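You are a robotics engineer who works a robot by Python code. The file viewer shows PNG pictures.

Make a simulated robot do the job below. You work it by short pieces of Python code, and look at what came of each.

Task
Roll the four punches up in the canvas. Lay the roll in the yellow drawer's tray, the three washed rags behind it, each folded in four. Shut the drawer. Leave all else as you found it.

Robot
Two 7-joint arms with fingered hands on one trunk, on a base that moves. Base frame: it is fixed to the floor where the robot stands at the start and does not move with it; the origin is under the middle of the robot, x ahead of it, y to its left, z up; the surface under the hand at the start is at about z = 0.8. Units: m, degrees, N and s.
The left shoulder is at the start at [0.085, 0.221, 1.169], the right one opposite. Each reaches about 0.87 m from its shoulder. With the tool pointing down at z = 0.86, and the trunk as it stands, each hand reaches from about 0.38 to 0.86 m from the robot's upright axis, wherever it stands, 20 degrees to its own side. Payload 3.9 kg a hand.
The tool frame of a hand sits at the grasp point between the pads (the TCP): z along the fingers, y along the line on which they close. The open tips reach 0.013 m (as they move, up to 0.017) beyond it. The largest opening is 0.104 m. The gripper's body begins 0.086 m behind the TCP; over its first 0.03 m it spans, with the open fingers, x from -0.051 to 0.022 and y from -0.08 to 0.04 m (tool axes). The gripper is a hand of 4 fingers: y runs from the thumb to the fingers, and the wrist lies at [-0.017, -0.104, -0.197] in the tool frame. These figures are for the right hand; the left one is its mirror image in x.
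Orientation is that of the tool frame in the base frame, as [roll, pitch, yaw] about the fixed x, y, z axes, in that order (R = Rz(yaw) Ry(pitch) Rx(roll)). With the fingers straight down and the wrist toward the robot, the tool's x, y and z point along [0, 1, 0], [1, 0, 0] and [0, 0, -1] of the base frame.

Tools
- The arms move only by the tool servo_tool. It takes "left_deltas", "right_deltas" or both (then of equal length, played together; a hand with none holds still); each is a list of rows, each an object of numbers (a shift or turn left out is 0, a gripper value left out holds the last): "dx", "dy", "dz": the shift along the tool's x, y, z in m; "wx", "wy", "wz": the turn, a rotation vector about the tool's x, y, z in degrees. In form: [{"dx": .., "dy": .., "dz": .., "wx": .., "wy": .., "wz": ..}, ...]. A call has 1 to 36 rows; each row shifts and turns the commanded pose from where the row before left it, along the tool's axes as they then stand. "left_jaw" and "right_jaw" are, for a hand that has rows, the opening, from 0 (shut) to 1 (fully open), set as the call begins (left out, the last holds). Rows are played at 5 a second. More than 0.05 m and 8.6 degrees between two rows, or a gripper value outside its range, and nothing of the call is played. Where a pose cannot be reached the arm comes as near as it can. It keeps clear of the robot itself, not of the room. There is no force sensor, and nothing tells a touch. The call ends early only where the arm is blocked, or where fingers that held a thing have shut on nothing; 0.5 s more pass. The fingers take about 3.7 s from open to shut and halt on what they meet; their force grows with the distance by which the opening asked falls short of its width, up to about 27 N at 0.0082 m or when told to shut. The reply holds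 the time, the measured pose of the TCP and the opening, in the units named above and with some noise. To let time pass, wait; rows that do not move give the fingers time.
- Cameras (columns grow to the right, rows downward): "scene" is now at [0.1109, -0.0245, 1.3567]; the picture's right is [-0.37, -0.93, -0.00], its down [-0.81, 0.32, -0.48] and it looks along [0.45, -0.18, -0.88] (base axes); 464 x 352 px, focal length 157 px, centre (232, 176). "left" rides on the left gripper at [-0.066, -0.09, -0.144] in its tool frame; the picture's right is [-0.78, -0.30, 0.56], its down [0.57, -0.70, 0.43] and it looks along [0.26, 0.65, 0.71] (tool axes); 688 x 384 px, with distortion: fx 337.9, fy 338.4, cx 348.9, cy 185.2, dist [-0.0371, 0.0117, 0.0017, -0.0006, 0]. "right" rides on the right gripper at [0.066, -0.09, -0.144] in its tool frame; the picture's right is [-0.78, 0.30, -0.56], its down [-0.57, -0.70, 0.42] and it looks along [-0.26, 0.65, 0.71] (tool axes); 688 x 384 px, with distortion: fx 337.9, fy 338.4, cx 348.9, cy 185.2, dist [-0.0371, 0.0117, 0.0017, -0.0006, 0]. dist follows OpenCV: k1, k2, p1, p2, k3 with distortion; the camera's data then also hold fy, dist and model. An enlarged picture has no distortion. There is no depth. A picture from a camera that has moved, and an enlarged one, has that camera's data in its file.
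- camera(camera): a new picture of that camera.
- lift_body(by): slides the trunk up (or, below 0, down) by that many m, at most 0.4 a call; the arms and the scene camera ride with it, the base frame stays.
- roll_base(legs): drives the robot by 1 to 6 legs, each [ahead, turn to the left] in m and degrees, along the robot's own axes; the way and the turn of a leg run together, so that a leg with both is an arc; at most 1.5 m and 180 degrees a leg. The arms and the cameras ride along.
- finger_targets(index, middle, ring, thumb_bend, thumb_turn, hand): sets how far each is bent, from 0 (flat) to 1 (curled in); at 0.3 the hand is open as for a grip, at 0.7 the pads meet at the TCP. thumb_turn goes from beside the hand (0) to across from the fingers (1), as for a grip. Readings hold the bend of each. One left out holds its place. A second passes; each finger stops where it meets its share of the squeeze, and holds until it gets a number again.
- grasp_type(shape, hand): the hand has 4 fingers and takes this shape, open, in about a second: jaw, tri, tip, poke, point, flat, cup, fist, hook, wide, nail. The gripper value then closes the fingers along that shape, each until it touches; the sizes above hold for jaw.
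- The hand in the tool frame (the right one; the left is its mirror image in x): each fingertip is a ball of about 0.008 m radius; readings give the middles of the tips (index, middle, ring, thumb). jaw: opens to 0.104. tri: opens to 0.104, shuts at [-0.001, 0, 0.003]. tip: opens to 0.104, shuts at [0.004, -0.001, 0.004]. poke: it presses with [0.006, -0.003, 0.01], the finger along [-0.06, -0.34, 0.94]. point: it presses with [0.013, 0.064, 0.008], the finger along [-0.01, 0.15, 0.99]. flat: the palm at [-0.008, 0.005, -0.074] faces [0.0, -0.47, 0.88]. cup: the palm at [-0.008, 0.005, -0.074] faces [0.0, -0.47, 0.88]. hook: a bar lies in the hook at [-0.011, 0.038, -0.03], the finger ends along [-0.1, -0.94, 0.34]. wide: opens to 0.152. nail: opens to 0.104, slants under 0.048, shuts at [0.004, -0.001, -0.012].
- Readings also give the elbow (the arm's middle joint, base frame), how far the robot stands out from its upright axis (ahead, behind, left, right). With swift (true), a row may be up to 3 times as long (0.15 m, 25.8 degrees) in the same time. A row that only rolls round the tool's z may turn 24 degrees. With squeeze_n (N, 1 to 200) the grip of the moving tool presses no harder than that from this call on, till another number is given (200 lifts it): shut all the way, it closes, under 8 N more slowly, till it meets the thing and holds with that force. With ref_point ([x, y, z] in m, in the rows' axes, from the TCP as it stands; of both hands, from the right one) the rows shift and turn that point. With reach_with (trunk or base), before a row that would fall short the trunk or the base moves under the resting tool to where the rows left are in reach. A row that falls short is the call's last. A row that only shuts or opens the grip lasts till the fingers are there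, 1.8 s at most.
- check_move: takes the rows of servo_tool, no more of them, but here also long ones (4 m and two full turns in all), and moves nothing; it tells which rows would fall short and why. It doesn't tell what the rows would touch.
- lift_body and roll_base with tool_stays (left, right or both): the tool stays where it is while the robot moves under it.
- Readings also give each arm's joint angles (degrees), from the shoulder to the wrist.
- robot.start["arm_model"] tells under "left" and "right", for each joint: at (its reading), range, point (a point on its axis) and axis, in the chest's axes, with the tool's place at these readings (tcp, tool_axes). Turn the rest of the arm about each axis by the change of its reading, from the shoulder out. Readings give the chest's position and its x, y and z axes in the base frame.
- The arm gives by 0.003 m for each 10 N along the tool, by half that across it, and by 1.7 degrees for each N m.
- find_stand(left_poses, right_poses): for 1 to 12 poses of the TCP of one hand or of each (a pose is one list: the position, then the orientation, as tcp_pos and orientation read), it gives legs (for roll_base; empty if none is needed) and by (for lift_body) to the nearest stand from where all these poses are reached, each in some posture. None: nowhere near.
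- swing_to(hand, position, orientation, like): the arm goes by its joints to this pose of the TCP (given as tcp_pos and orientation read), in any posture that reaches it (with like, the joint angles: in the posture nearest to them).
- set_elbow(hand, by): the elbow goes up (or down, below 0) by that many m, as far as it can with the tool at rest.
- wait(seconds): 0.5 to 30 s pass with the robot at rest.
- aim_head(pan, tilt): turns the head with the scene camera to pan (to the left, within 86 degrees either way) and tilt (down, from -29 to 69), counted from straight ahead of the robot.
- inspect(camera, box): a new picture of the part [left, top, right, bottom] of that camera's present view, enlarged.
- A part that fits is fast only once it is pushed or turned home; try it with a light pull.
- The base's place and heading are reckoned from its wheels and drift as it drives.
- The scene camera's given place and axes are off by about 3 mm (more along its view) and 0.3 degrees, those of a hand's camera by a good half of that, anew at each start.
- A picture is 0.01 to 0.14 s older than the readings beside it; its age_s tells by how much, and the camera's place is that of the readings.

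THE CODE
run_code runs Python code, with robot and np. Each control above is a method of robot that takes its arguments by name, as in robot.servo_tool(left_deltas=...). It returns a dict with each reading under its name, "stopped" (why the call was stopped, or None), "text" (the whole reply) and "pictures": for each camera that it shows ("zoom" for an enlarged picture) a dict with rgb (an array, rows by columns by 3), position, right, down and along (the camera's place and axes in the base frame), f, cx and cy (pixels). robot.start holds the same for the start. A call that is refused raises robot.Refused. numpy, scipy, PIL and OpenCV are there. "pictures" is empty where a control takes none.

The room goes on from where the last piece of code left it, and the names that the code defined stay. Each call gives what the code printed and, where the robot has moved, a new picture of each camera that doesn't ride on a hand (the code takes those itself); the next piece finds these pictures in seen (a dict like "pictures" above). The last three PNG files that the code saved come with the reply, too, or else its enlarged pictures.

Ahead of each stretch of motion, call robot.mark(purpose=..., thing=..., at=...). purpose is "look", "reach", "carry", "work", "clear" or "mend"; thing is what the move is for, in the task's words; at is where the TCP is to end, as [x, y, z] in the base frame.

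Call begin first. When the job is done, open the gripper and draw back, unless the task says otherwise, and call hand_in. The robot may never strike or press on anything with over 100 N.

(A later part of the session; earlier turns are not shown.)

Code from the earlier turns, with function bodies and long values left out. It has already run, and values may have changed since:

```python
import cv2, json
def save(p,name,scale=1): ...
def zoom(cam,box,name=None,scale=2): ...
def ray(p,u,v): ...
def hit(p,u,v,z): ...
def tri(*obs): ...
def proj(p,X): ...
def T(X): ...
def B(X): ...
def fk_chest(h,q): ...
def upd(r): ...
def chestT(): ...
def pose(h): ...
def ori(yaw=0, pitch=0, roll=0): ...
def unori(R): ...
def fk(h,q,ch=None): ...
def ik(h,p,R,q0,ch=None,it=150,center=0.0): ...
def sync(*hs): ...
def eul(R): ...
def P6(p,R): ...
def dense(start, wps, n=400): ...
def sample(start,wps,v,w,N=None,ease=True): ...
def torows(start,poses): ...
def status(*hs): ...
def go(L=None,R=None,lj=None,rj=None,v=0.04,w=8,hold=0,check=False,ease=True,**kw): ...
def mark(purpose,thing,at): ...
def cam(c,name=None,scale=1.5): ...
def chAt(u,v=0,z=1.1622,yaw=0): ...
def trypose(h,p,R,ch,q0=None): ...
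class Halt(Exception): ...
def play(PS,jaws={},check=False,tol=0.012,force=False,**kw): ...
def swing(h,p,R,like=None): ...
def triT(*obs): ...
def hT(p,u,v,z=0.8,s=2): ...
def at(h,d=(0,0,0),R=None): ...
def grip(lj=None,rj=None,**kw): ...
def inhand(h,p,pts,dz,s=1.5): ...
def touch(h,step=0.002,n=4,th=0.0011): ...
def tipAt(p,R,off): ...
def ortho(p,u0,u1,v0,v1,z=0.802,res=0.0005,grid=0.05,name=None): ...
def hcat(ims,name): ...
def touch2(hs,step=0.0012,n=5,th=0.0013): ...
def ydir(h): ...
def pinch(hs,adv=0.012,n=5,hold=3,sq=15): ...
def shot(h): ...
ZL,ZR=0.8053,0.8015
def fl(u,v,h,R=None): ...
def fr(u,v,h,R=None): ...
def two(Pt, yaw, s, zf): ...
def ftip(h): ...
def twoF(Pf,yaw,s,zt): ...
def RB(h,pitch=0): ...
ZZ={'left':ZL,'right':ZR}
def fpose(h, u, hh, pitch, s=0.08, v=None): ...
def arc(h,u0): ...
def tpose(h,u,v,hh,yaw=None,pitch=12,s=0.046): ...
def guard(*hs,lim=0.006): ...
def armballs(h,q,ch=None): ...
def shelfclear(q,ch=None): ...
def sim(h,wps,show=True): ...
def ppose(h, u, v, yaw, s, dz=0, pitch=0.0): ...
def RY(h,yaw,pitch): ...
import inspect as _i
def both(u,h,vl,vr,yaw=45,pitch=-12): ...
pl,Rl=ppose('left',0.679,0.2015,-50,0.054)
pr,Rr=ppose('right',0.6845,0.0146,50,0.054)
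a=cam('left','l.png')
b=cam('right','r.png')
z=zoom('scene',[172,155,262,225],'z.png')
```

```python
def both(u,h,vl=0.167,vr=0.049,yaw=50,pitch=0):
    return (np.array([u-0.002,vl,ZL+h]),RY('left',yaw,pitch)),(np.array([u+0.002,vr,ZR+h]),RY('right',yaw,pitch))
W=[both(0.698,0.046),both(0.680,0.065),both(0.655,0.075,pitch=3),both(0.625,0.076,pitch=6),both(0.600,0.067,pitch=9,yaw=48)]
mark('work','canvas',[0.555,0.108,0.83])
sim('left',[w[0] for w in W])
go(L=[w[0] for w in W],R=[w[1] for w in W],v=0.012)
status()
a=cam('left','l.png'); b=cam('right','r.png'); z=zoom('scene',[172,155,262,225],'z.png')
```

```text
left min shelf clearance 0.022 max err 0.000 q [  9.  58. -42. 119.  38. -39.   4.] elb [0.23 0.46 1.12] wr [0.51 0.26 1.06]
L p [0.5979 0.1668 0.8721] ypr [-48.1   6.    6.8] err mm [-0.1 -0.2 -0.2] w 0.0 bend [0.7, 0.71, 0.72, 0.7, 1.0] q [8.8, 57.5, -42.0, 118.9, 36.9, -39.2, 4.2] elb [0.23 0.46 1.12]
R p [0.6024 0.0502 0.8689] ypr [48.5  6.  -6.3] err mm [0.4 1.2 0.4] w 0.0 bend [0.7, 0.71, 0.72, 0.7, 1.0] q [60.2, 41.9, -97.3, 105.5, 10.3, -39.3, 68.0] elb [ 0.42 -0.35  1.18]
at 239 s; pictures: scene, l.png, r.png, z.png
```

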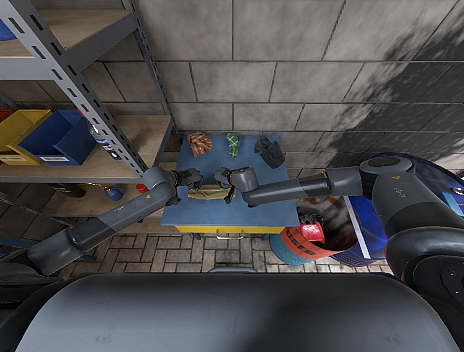

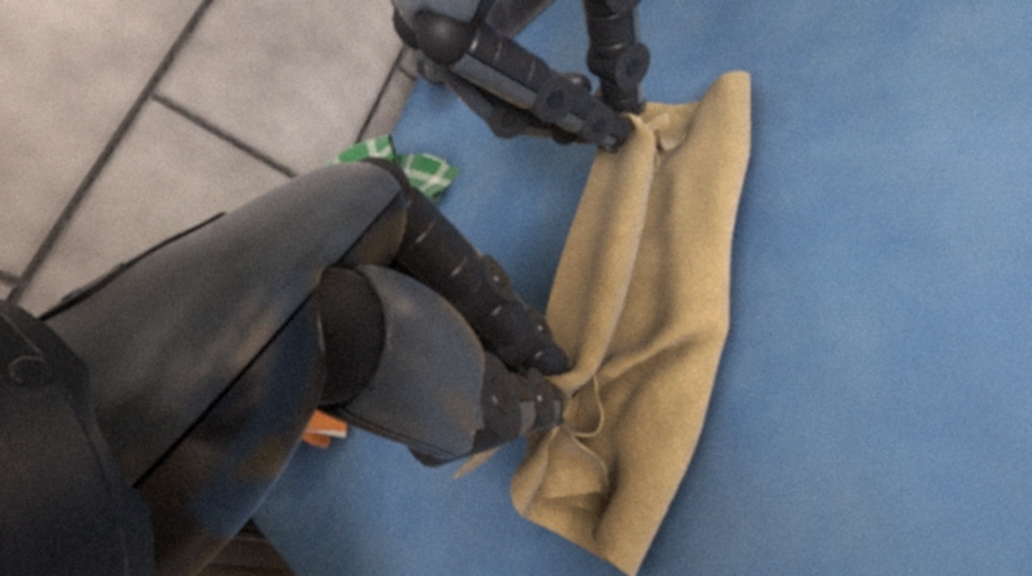

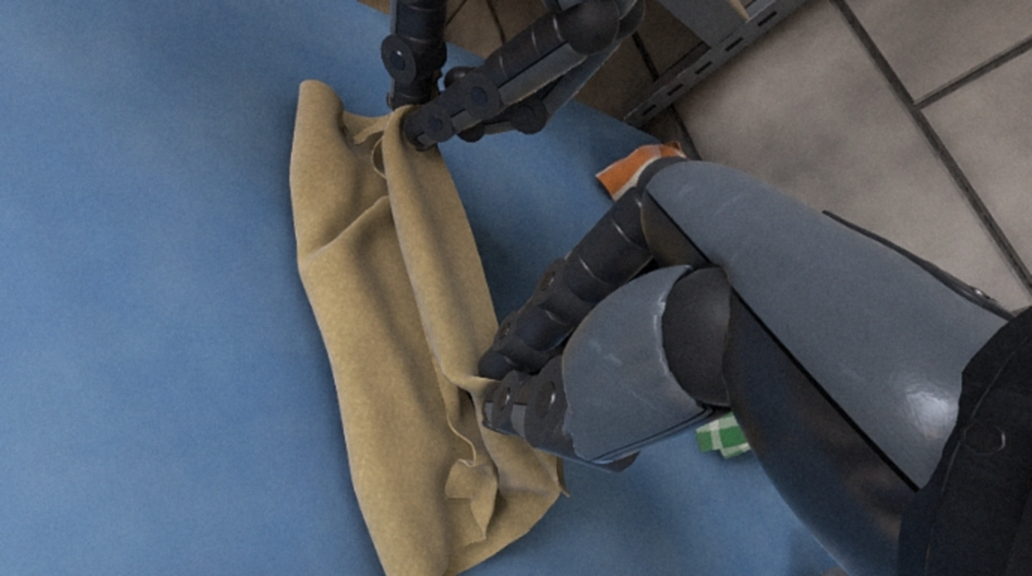

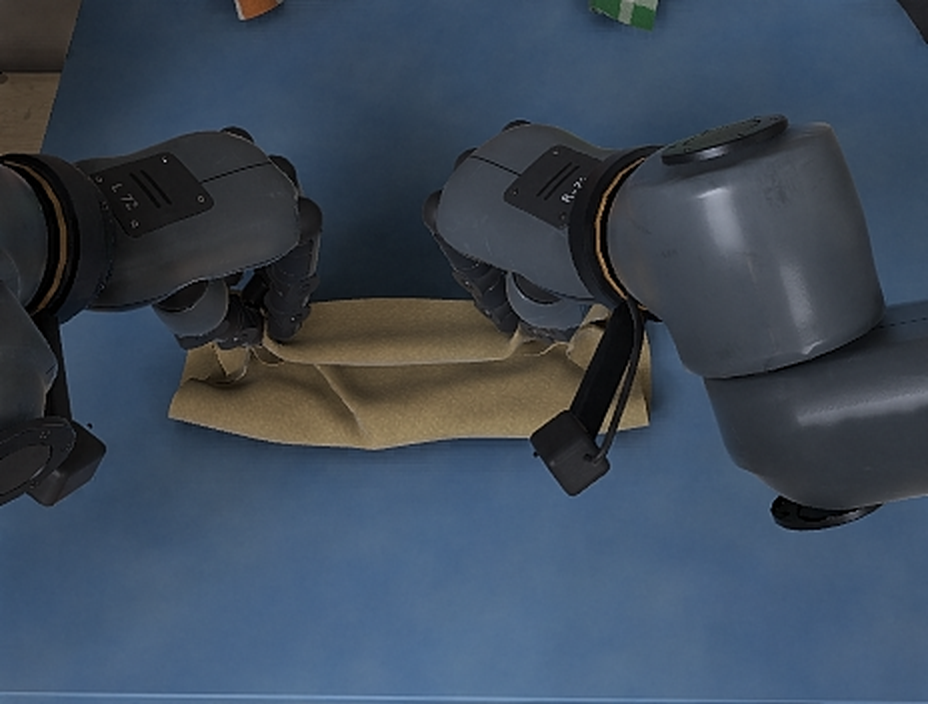

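```python
print(np.round(hT(b,560,495,z=ZR+0.007,s=1.5),4), np.round(hT(a,512,495,z=ZL+0.007,s=1.5),4))
print([np.round(hT(b,*p,z=ZR+0.007,s=1.5),4) for p in [(290,180),(300,270),(340,420),(380,570)]])
W=[both(0.580,0.080,pitch=9,yaw=48),both(0.560,0.070,pitch=9,yaw=48)]
sim('left',[w[0] for w in W])
go(L=[w[0] for w in W],R=[w[1] for w in W],v=0.009)
status()
a=cam('left','l.png'); b=cam('right','r.png'); z=zoom('scene',[172,155,262,225],'z.png')
```

```text
[0.6702 0.0018 0.8085] [0.6471 0.2113 0.8123]
[array([0.5644, 0.1661, 0.8085]), array([0.5618, 0.1216, 0.8085]), array([0.5667, 0.0584, 0.8085]), array([0.5705, 0.0039, 0.8085])]
left min shelf clearance 0.059 max err 0.000 q [  2.  60. -40. 125.  32. -39.   7.] elb [0.2  0.47 1.12] wr [0.47 0.26 1.06]
L p [0.5584 0.1661 0.8749] ypr [-48.2   6.    6.7] err mm [ 0.4 -0.9 -0.4] w 0.0 bend [0.7, 0.71, 0.72, 0.7, 1.0] q [1.6, 60.0, -40.3, 125.4, 31.7, -39.0, 7.1] elb [0.2  0.46 1.12]
R p [0.5624 0.0502 0.871 ] ypr [48.5  6.  -6.3] err mm [ 0.4  1.2 -0.5] w 0.0 bend [0.7, 0.71, 0.72, 0.7, 1.0] q [58.0, 43.6, -98.3, 112.1, 5.6, -44.3, 70.7] elb [ 0.42 -0.36  1.18]
at 241 s; pictures: scene, l.png, r.png, z.png
```

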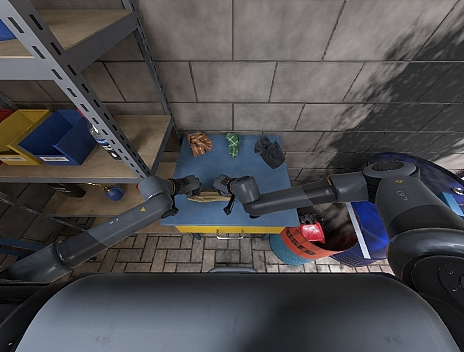

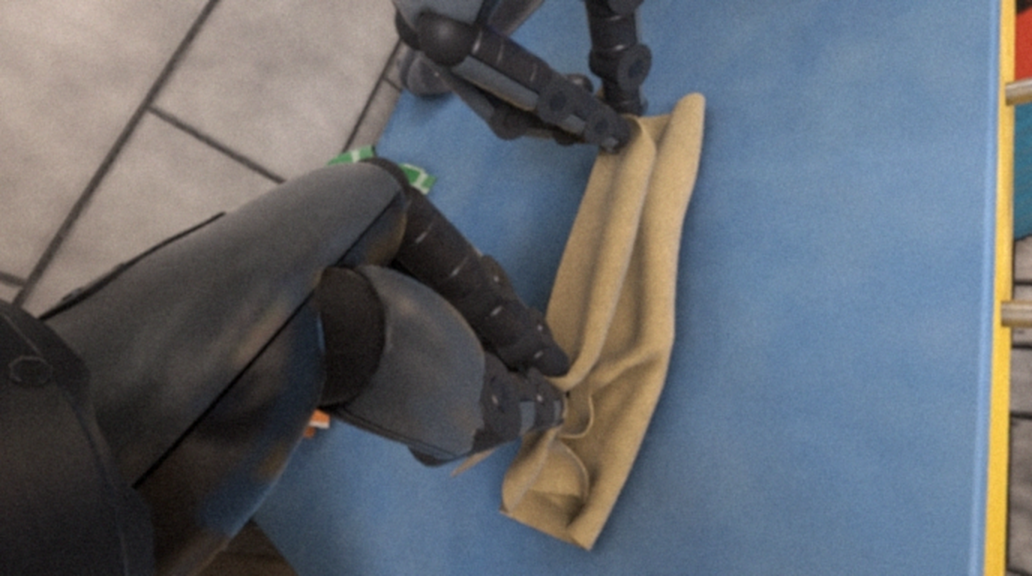

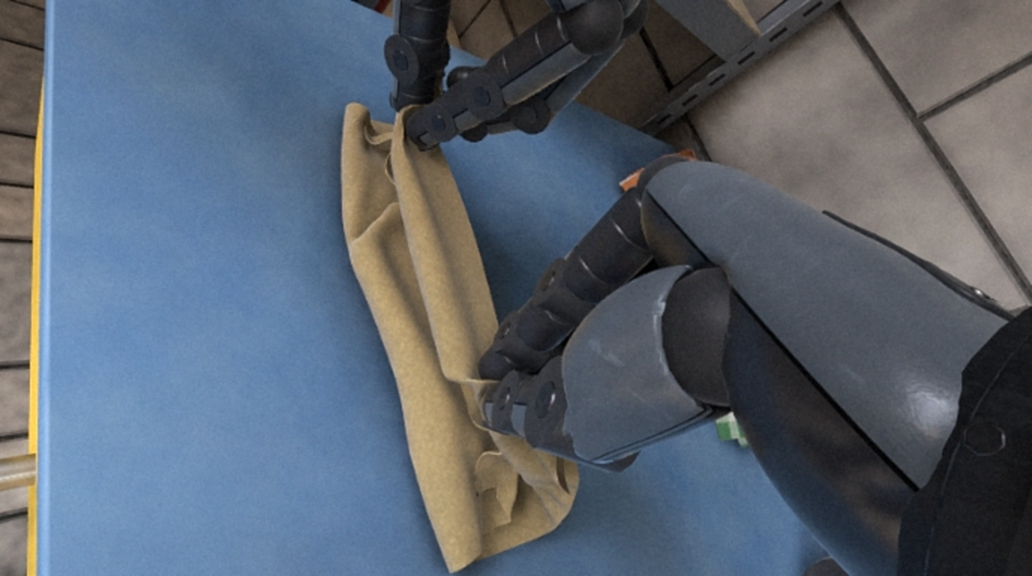

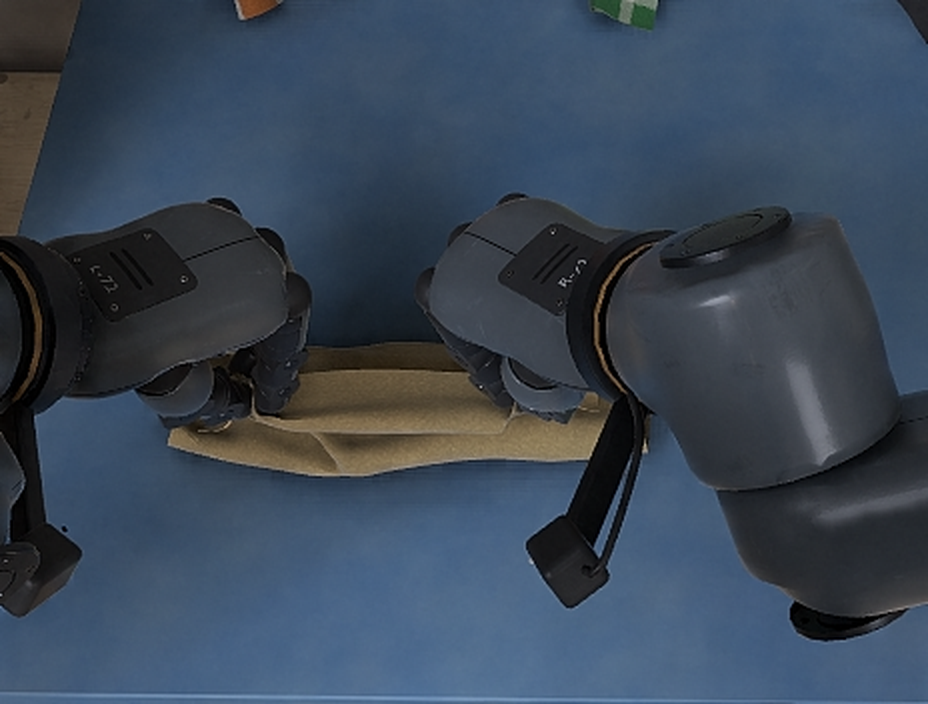

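```python
W=[both(0.543,0.053,pitch=11,yaw=48),both(0.531,0.037,pitch=13,yaw=48),both(0.524,0.024,pitch=14,yaw=48)]
sim('left',[w[0] for w in W])
go(L=[w[0] for w in W],R=[w[1] for w in W],v=0.009)
status()
a=cam('left','l.png'); b=cam('right','r.png'); z=zoom('scene',[172,165,262,235],'z.png')
```

```text
left min shelf clearance 0.098 max err 0.000 q [-10.  55. -40. 123.  16. -30.   6.] elb [0.14 0.45 1.1 ] wr [0.42 0.26 1.01]
L p [0.5225 0.166  0.8292] ypr [-48.8   9.3  10.4] err mm [ 0.5 -1.  -0.1] w 0.0 bend [0.7, 0.71, 0.72, 0.7, 1.0] q [-10.2, 54.4, -40.3, 122.5, 16.1, -30.0, 6.2] elb [0.14 0.45 1.1 ]
R p [0.5262 0.0497 0.8255] ypr [ 49.1   9.4 -10.4] err mm [0.2 0.7 0. ] w 0.0 bend [0.7, 0.71, 0.72, 0.7, 1.0] q [48.0, 40.4, -100.1, 108.3, -12.9, -47.3, 76.2] elb [ 0.39 -0.36  1.13]
at 244 s; pictures: scene, l.png, r.png, z.png
```

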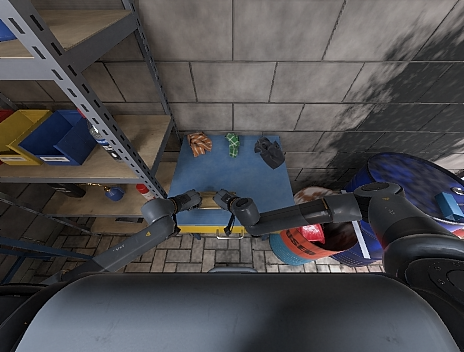

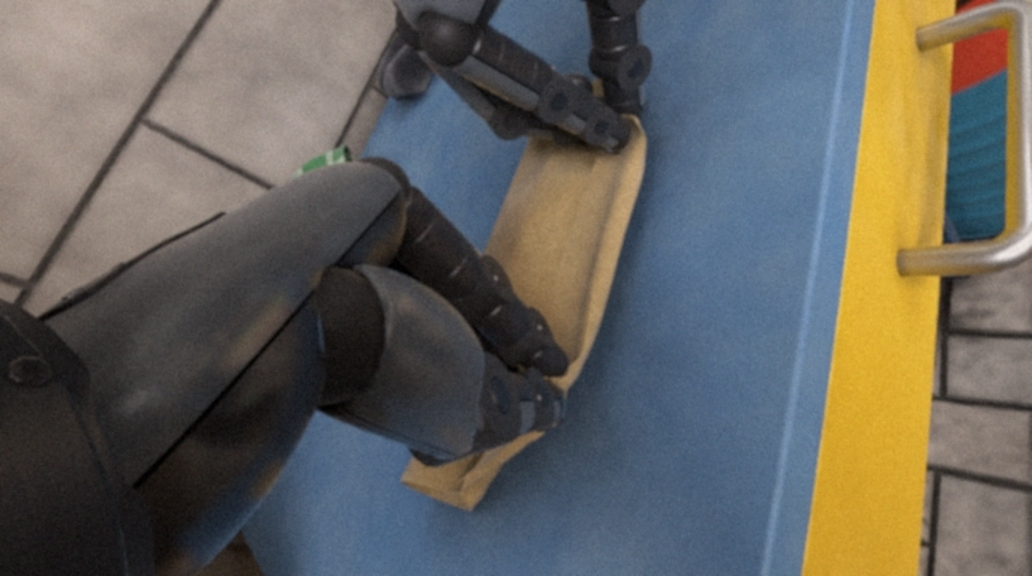

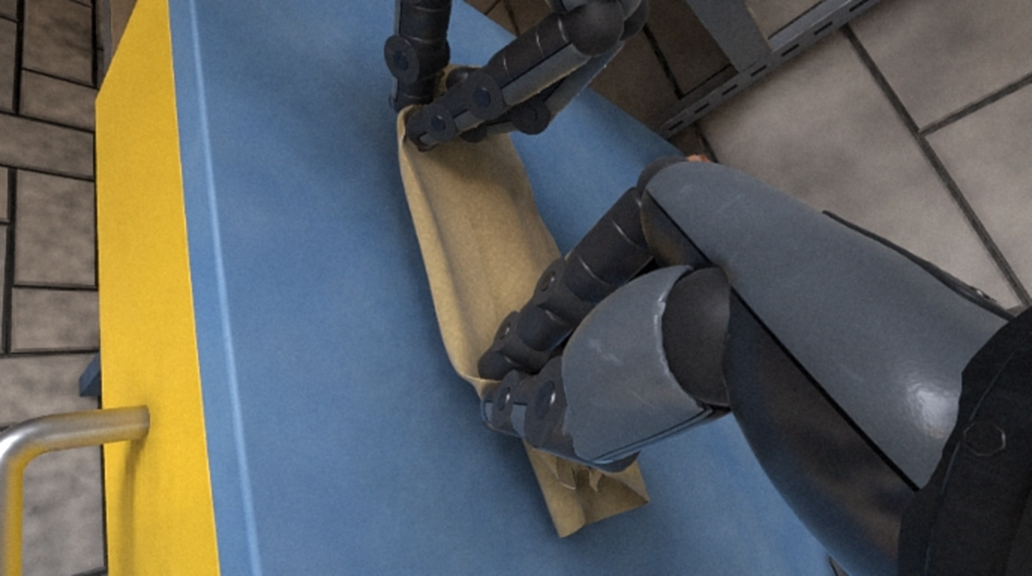

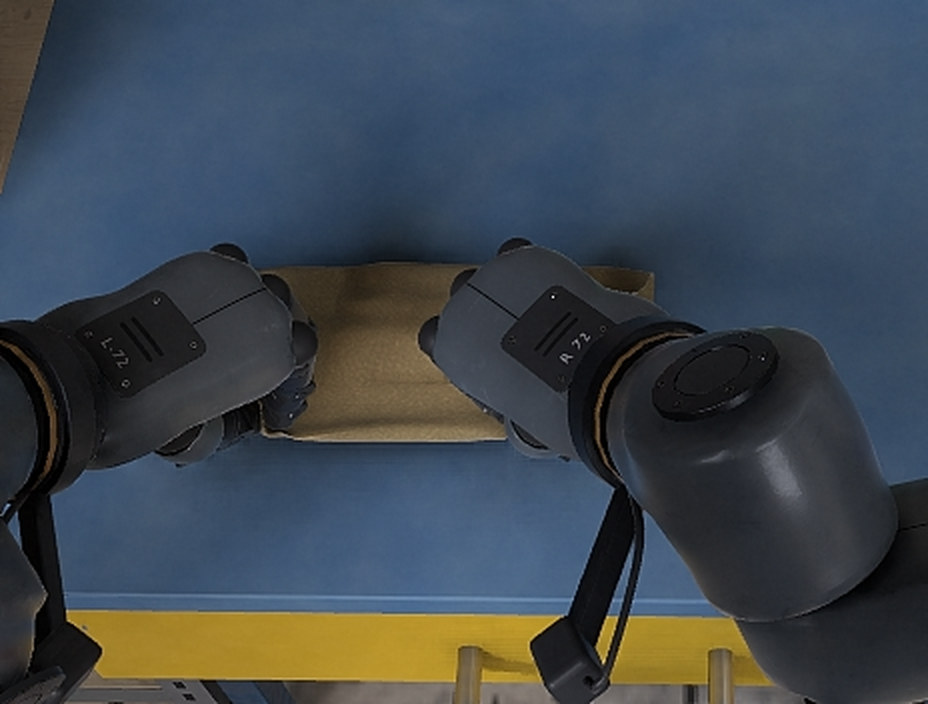

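```python
W=[both(0.514,0.021,pitch=14,yaw=48),both(0.507,0.019,pitch=14,yaw=48)]
sim('left',[w[0] for w in W])
go(L=[w[0] for w in W],R=[w[1] for w in W],v=0.007)
mark('clear','canvas',[0.55,0.10,0.87])
W=[both(0.501,0.025,vl=0.173,vr=0.043,pitch=14,yaw=48)]
go(L=[w[0] for w in W],R=[w[1] for w in W],lj=0.3,rj=0.3,v=0.003,hold=1)
status()
WL=[(np.array([0.505,0.180,ZL+0.05]),RY('left',46,12)),(np.array([0.54,0.235,ZL+0.10]),RY('left',30,8))]
WR=[(np.array([0.508,0.036,ZR+0.05]),RY('right',46,12)),(np.array([0.56,0.05,ZR+0.085]),RY('right',25,12))]
sim('left',WL)
go(L=WL,R=WR,v=0.022)
status()
a=cam('left','l.png'); b=cam('right','r.png'); z=zoom('scene',[172,165,262,235],'z.png')
```

```text
left min shelf clearance 0.133 max err 0.000 q [-14.  54. -40. 123.  13. -29.   6.] elb [0.13 0.45 1.1 ] wr [0.4  0.26 1.  ]
L p [0.4991 0.1724 0.8299] ypr [-48.8   9.3  10.4] err mm [ 0.1 -0.6 -0.4] w 0.0321 bend [0.58, 0.58, 0.58, 0.58, 1.0] q [-15.3, 55.9, -38.8, 125.2, 13.7, -28.6, 6.6] elb [0.12 0.45 1.11]
R p [0.5032 0.0434 0.8261] ypr [ 49.1   9.4 -10.4] err mm [ 0.2  0.4 -0.4] w 0.0321 bend [0.58, 0.58, 0.58, 0.58, 1.0] q [45.7, 42.0, -100.7, 111.6, -15.7, -49.5, 76.3] elb [ 0.38 -0.37  1.13]
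left min shelf clearance 0.077 max err 0.000 q [-16.  62. -24. 132.  25. -41.  21.] elb [0.13 0.47 1.14] wr [0.43 0.3  1.09]
L p [0.5406 0.2348 0.9055] ypr [-29.9   7.1   4. ] err mm [ 0.6 -0.2  0.2] w 0.0321 bend [0.58, 0.58, 0.58, 0.58, 1.0] q [-15.6, 61.8, -23.9, 132.0, 24.9, -40.9, 21.0] elb [0.13 0.47 1.14]
R p [0.5601 0.0497 0.8858] ypr [25.5 10.6 -5. ] err mm [ 0.1 -0.3 -0.7] w 0.0321 bend [0.58, 0.58, 0.58, 0.58, 1.0] q [48.1, 38.0, -91.7, 113.6, -4.1, -66.9, 85.0] elb [ 0.39 -0.35  1.13]
at 249 s; pictures: scene, l.png, r.png, z.png
```

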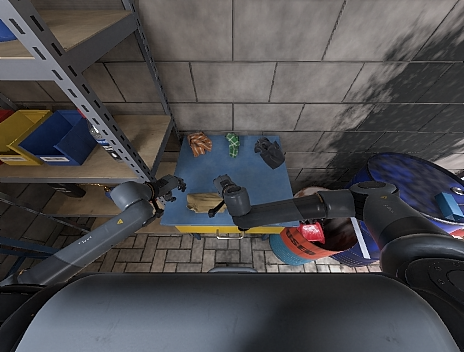

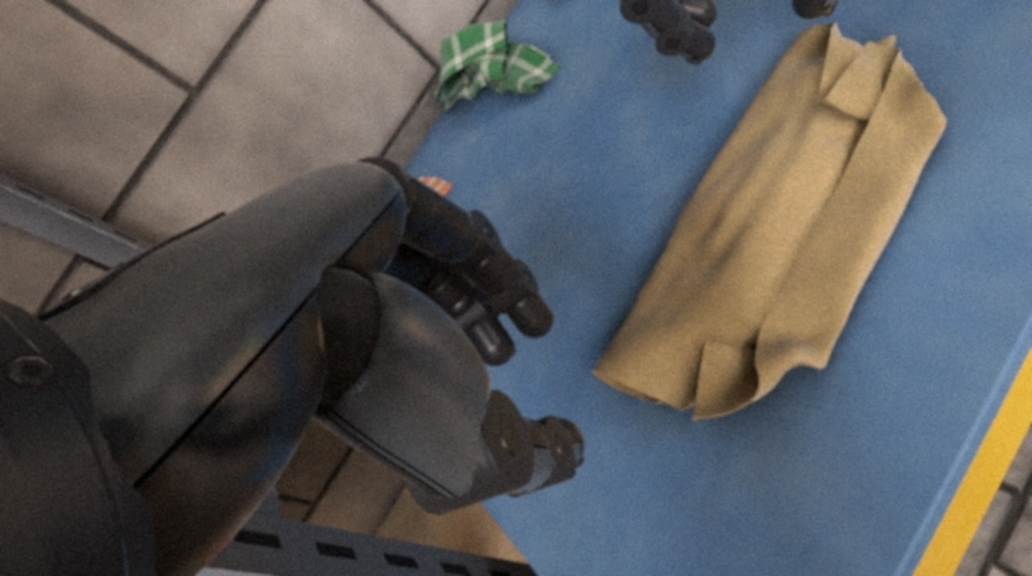

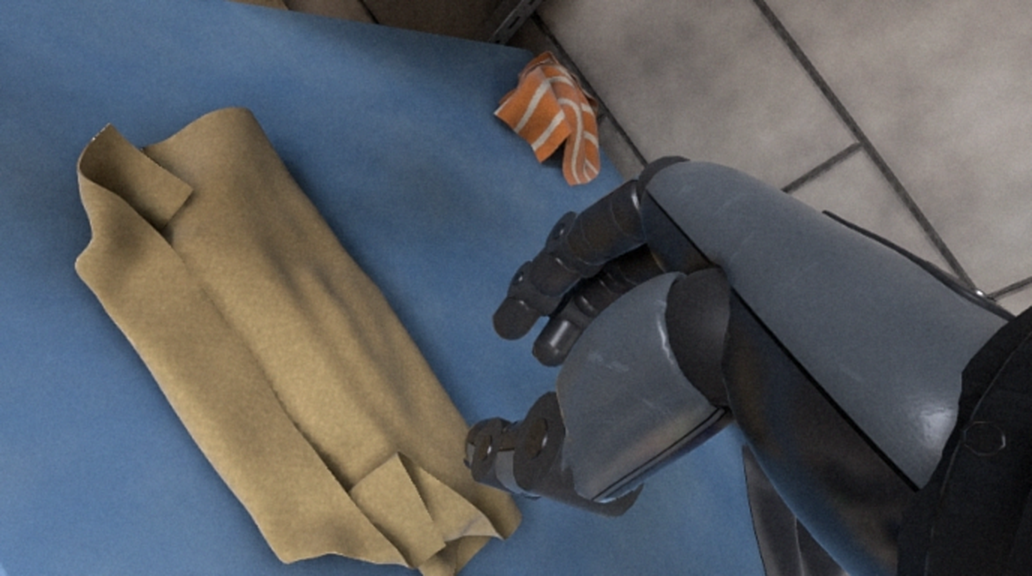

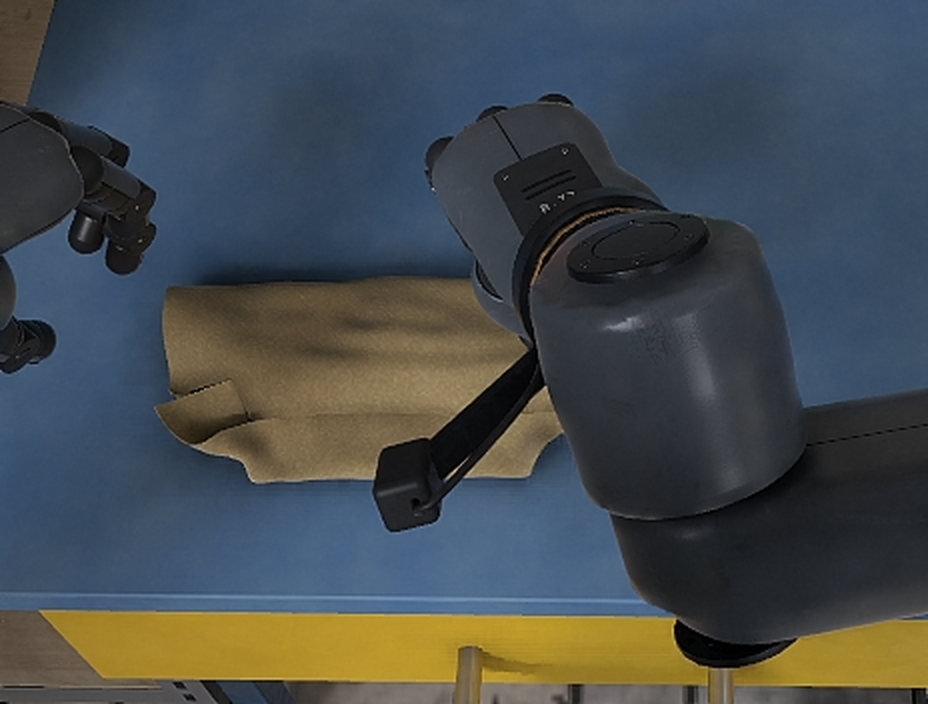

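```python
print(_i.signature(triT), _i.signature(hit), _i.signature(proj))
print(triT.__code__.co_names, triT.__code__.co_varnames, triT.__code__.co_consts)
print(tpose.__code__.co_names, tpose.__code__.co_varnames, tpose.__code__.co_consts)
print(list(a.keys()))
def ray(p,x,y,s=1.0):
    x=(x+0.5)/s-0.5; y=(y+0.5)/s-0.5
    if 'dist' in p and p['dist'] is not None:
        K=np.array([[p['f'],0,p['cx']],[0,p.get('fy',p['f']),p['cy']],[0,0,1]])
        n=cv2.undistortPoints(np.array([[[x,y]]],float),K,np.array(p['dist'],float))[0,0]
    else: n=np.array([(x-p['cx'])/p['f'],(y-p['cy'])/p['f']])
    d=np.array(p['right'])*n[0]+np.array(p['down'])*n[1]+np.array(p['along'])
    return np.array(p['position'],float), d/np.linalg.norm(d)
```

```text
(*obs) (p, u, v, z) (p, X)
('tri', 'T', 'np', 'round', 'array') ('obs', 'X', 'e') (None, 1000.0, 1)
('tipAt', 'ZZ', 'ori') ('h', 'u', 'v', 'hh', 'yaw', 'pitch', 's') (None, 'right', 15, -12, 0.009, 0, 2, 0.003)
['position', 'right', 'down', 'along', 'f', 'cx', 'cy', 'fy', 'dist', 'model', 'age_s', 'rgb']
at 249 s; pictures: none, as the robot has not moved
```

```python
def tri2(*obs):
    # obs: (pic,x,y,scale)
    A=np.zeros((3,3)); bb=np.zeros(3); rs=[]
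    for o in obs:
        c,d=ray(*o); M=np.eye(3)-np.outer(d,d); A+=M; bb+=M@c; rs.append((c,d))
    X=np.linalg.solve(A,bb)
    e=max(np.linalg.norm(np.cross(X-c,d)) for c,d in rs)
    return np.round(T(X),4), round(e*1000,1)
for nm,pa,pb in [('hemL',(755,345),(170,243)),('hemR',(868,120),(349,492)),('crestL',(826,368),(77,265)),('crestR',(946,120),(283,562)),('earL',(705,341),(194,191)),('earLtip',(695,419),(110,124)),('earR',(822,97),(399,452))]:
    print(nm,tri2((a,*pa,1.5),(b,*pb,1.5)))
for pt in [(170,288),(300,283),(400,276),(260,421),(350,413),(255,483),(350,479),(520,476)]:
    print(pt,np.round(hT(z,*pt,z=0.81,s=2),4))
zl=zoom('left',[380,0,660,300],'zl.png'); zr=zoom('right',[30,60,370,384],'zr.png')
```

```text
hemL (array([0.5252, 0.1706, 0.8093]), np.float64(0.8))
hemR (array([0.5237, 0.0516, 0.8201]), np.float64(0.2))
crestL (array([0.493 , 0.1691, 0.8124]), np.float64(1.0))
crestR (array([0.4945, 0.0479, 0.8167]), np.float64(0.1))
earL (array([0.5366, 0.1816, 0.8264]), np.float64(0.2))
earLtip (array([0.5221, 0.2144, 0.8277]), np.float64(0.2))
earR (array([0.5396, 0.0526, 0.8369]), np.float64(0.4))
(170, 288) [0.5875 0.2178 0.81  ]
(300, 283) [0.5906 0.1552 0.81  ]
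(400, 276) [0.5947 0.1071 0.81  ]
(260, 421) [0.5188 0.165  0.81  ]
(350, 413) [0.523  0.1241 0.81  ]
(255, 483) [0.489  0.1632 0.81  ]
(350, 479) [0.4911 0.1209 0.81  ]
(520, 476) [0.4929 0.0447 0.81  ]
at 249 s; pictures: zl.png, zr.png
```

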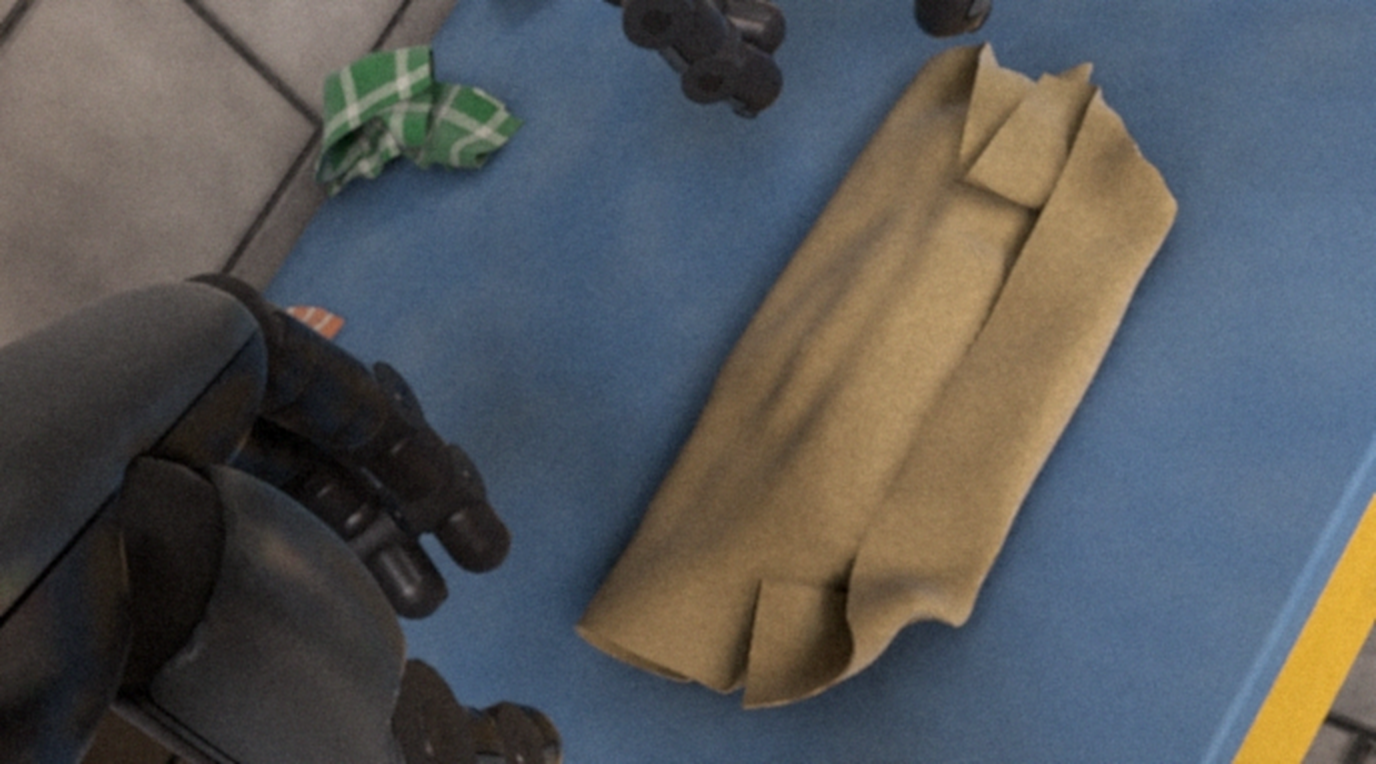

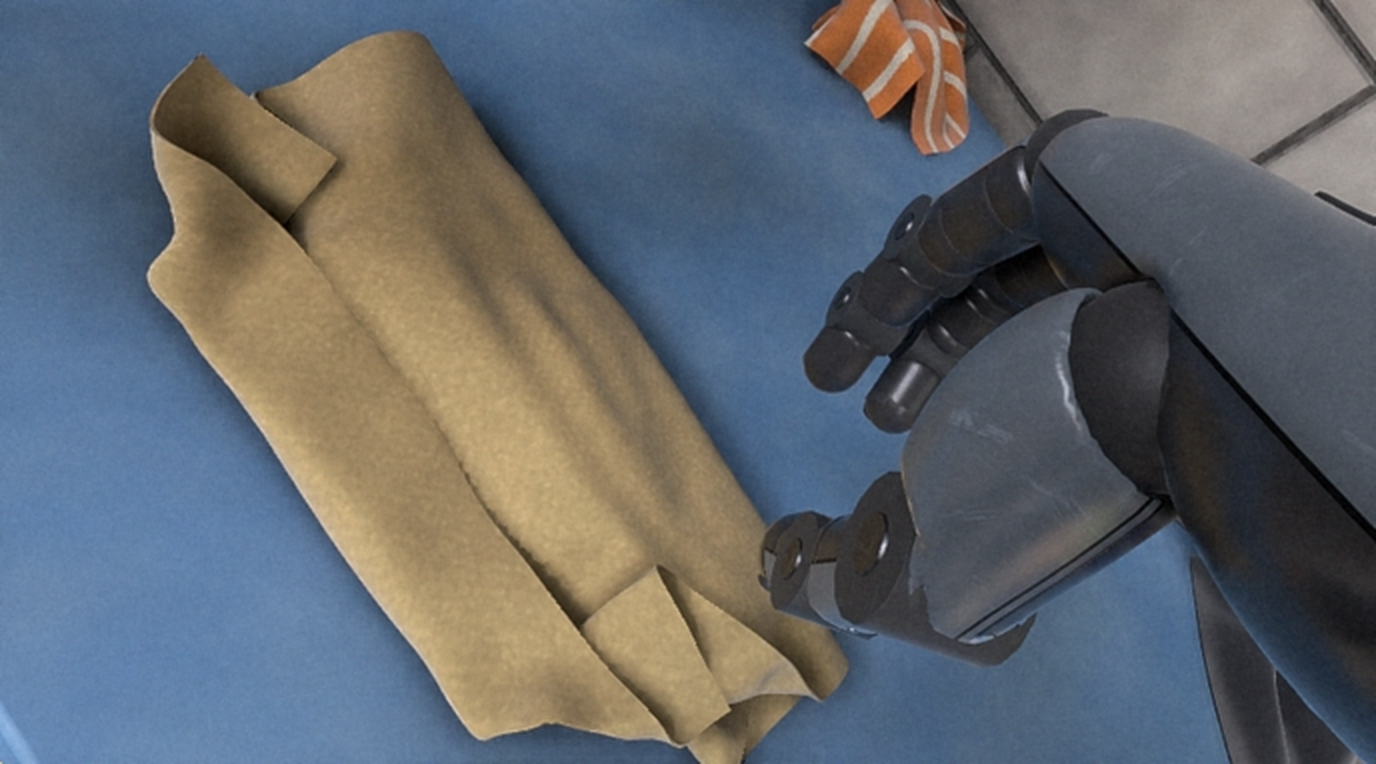

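```python
def tp(h,u,v,hh,yaw,pitch,s=0.12,zt=0.001):
    R=ori(yaw,pitch,0)
    c=np.array([u,v,ZZ[h]+0.009+hh])
    return c-R@np.array([0,-s/2,zt]),R
print(tp('right',0.519,0.108,0.0,15,15), tpose('right',0.519,0.108,0.0,15,15,0.12))
w1=tp('right',0.519,0.106,0.025,15,15); w2=tp('right',0.519,0.106,0.006,15,15); w3=tp('right',0.462,0.106,0.001,15,15)
go(R=[w1,w2,w3],check=True)
sim('right',[w1,w2,w3])
mark('reach','canvas',w2[0])
go(R=[w1,w2],rj=1.0,v=0.008,hold=1)
status()
b=cam('right','r.png'); a=cam('left','l.png')
```

```text
(array([0.5747, 0.1229, 0.827 ]), array([[-0.2588,  0.933 ,  0.25  ],
       [ 0.9659,  0.25  ,  0.067 ],
       [ 0.    ,  0.2588, -0.9659]])) (array([0.5742, 0.1228, 0.8289]), array([[-0.2588,  0.933 ,  0.25  ],
       [ 0.9659,  0.25  ,  0.067 ],
       [ 0.    ,  0.2588, -0.9659]]))
6 rows: ok
right min shelf clearance 0.000 max err 0.000 q [ 40.  20. -96.  97. -17. -74. 100.] elb [ 0.37 -0.27  1.07] wr [0.38 0.07 0.99]
L p [0.5405 0.2346 0.9051] ypr [-30.    7.1   4. ] err mm [ 0.5 -0.4 -0.2] w 0.0321 bend [0.58, 0.58, 0.58, 0.58, 1.0] q [-15.6, 61.8, -23.8, 132.1, 24.9, -41.0, 21.0] elb [0.13 0.47 1.13]
R p [0.5739 0.1218 0.8326] ypr [15.4 15.1 -0. ] err mm [-0.8  0.9 -0.4] w 0.104 bend [0.3, 0.3, 0.3, 0.3, 0.98] q [44.3, 20.1, -92.7, 91.9, -12.3, -67.2, 98.0] elb [ 0.39 -0.27  1.08]
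at 252 s; pictures: scene, r.png, l.png
```

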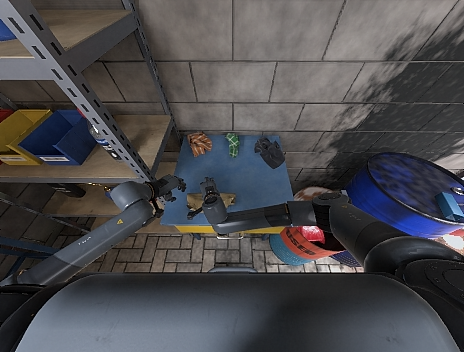

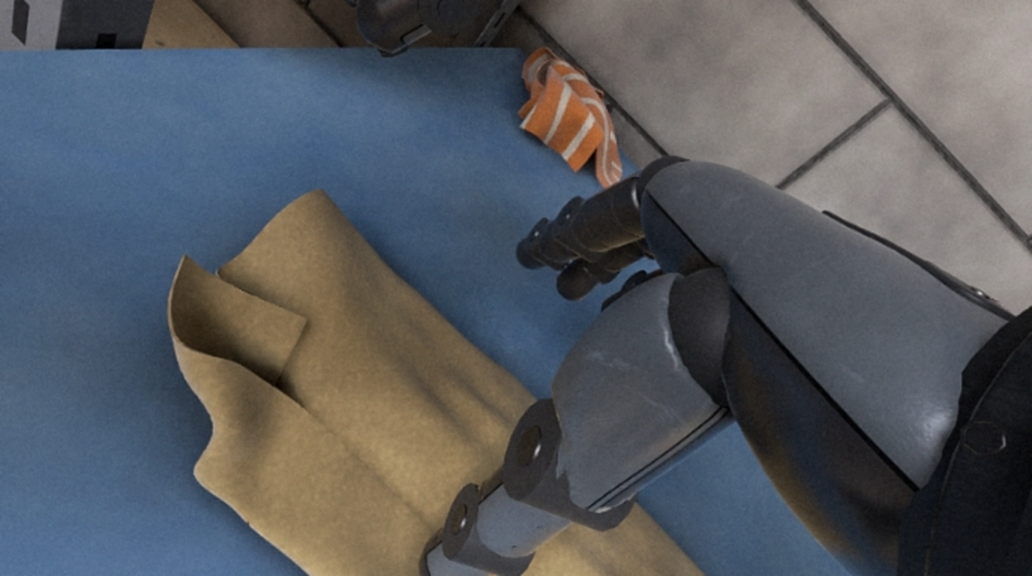

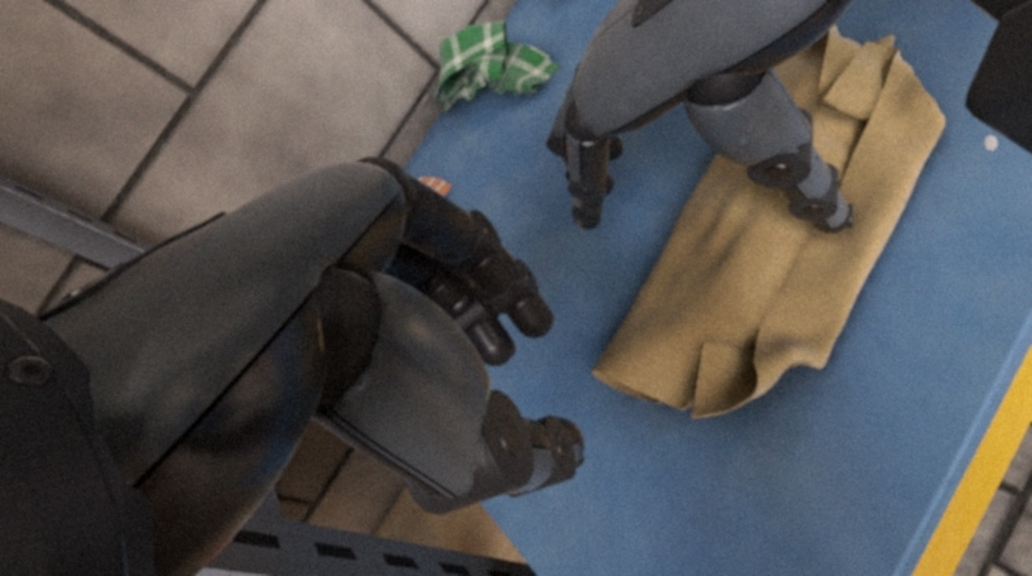

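```python
mark('work','canvas',w3[0])
go(R=at('right',(0.002,0,-0.003)))
touch2(['right'],step=0.0008,n=6,th=0.0009)
status()
go(R=at('right',(-0.028,0,0.0)),v=0.007)
status()
a=cam('left','l.png'); zl=zoom('left',[380,0,688,300],'zl.png')
```

```text
right touch z 0.8262 cmd 0.8252
L p [0.5401 0.2341 0.9057] ypr [-30.    7.1   4. ] err mm [ 0.1 -0.9  0.4] w 0.0321 bend [0.58, 0.58, 0.58, 0.58, 1.0] q [-15.6, 61.8, -23.8, 132.1, 24.9, -41.0, 21.0] elb [0.13 0.47 1.13]
R p [0.576  0.1216 0.8262] ypr [15.  14.8  0.1] err mm [-0.8  0.7  1. ] w 0.0948 bend [0.3, 0.3, 0.3, 0.38, 0.98] q [44.0, 19.5, -92.7, 90.3, -12.3, -66.6, 98.4] elb [ 0.38 -0.26  1.08]
L p [0.5404 0.2342 0.9056] ypr [-30.    7.1   4. ] err mm [ 0.4 -0.8  0.3] w 0.0321 bend [0.58, 0.58, 0.58, 0.58, 1.0] q [-15.6, 61.8, -23.8, 132.1, 24.9, -41.0, 21.0] elb [0.13 0.47 1.13]
R p [0.5495 0.1212 0.8264] ypr [14.9 14.9  0.1] err mm [0.7 0.3 1.2] w 0.0921 bend [0.3, 0.3, 0.3, 0.4, 0.98] q [41.7, 19.8, -93.7, 93.6, -14.9, -69.9, 98.7] elb [ 0.38 -0.27  1.07]
at 258 s; pictures: scene, l.png, zl.png
```

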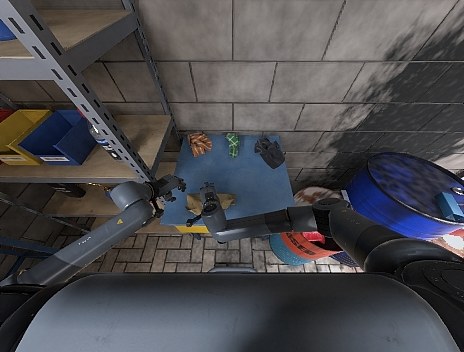

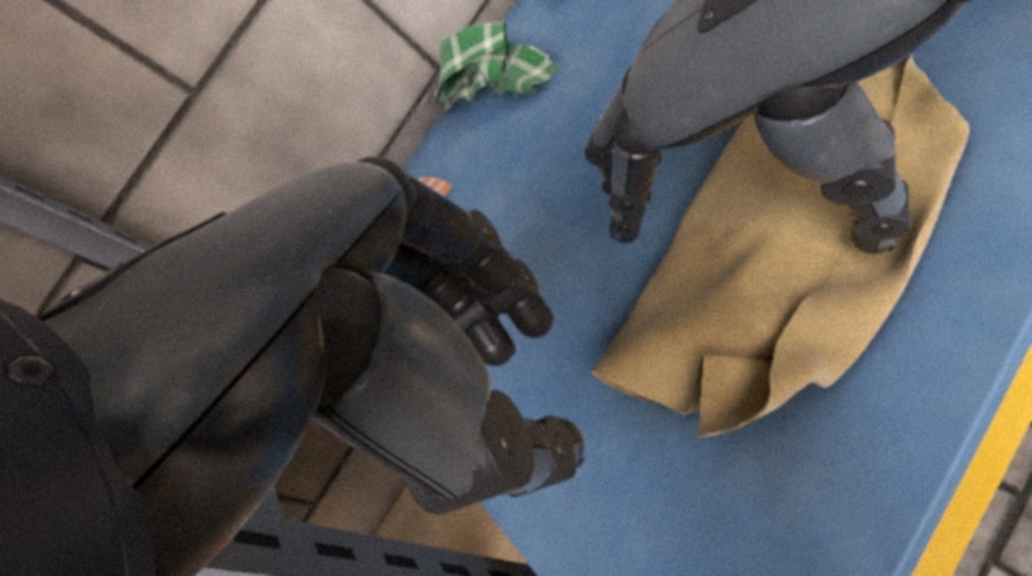

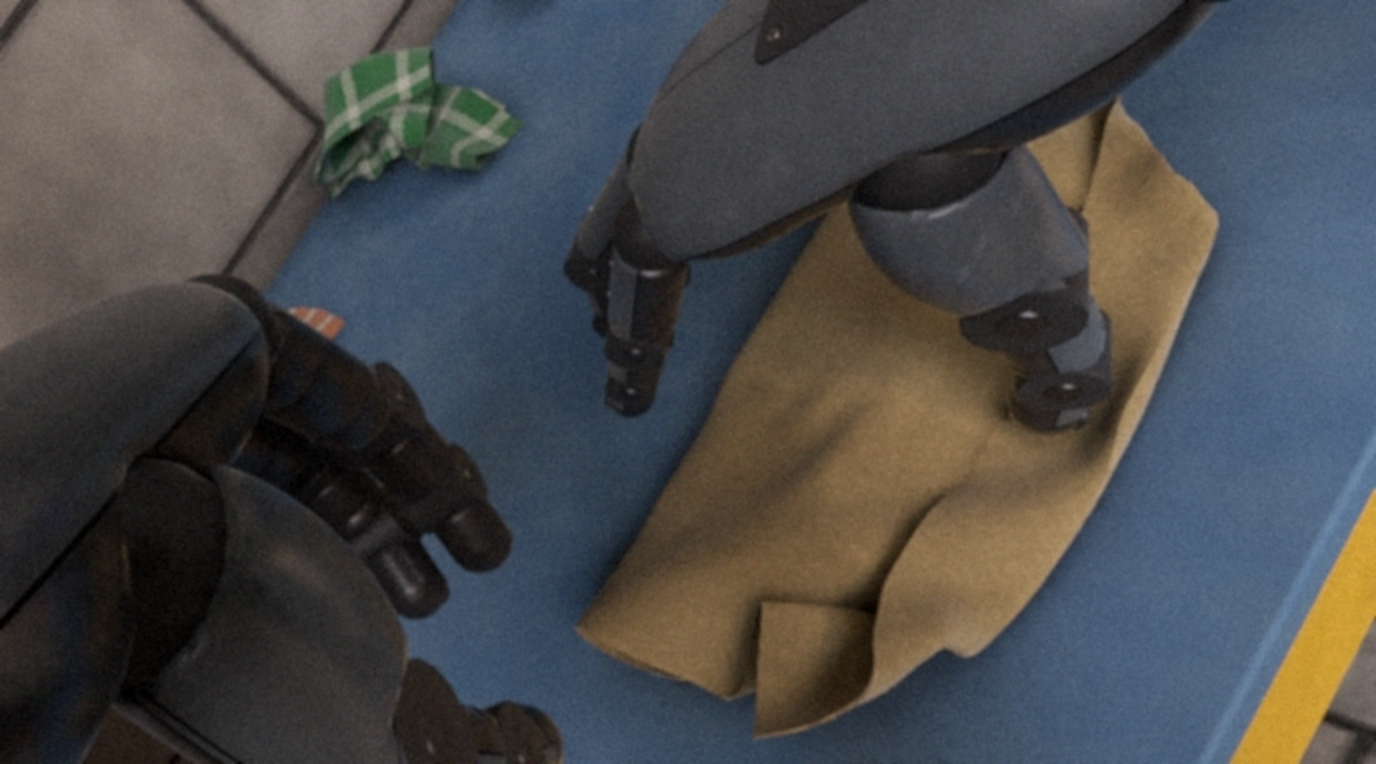

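```python
go(R=[at('right',(-0.012,0,0.0010)),at('right',(-0.034,0,0.0012))],v=0.007)
status()
a=cam('left','l.png'); zl=zoom('left',[380,0,688,300],'zl.png')
```

```text
L p [0.5405 0.2343 0.9055] ypr [-30.    7.1   4. ] err mm [ 0.5 -0.7  0.2] w 0.0321 bend [0.58, 0.58, 0.58, 0.58, 1.0] q [-15.6, 61.8, -23.9, 132.0, 24.8, -40.9, 21.0] elb [0.13 0.47 1.14]
R p [0.515  0.1211 0.8264] ypr [15. 15. -0.] err mm [0.3 0.2 0. ] w 0.0921 bend [0.3, 0.3, 0.3, 0.4, 0.97] q [39.8, 19.9, -96.0, 97.2, -17.6, -74.0, 99.9] elb [ 0.37 -0.27  1.07]
at 263 s; pictures: scene, l.png, zl.png
```

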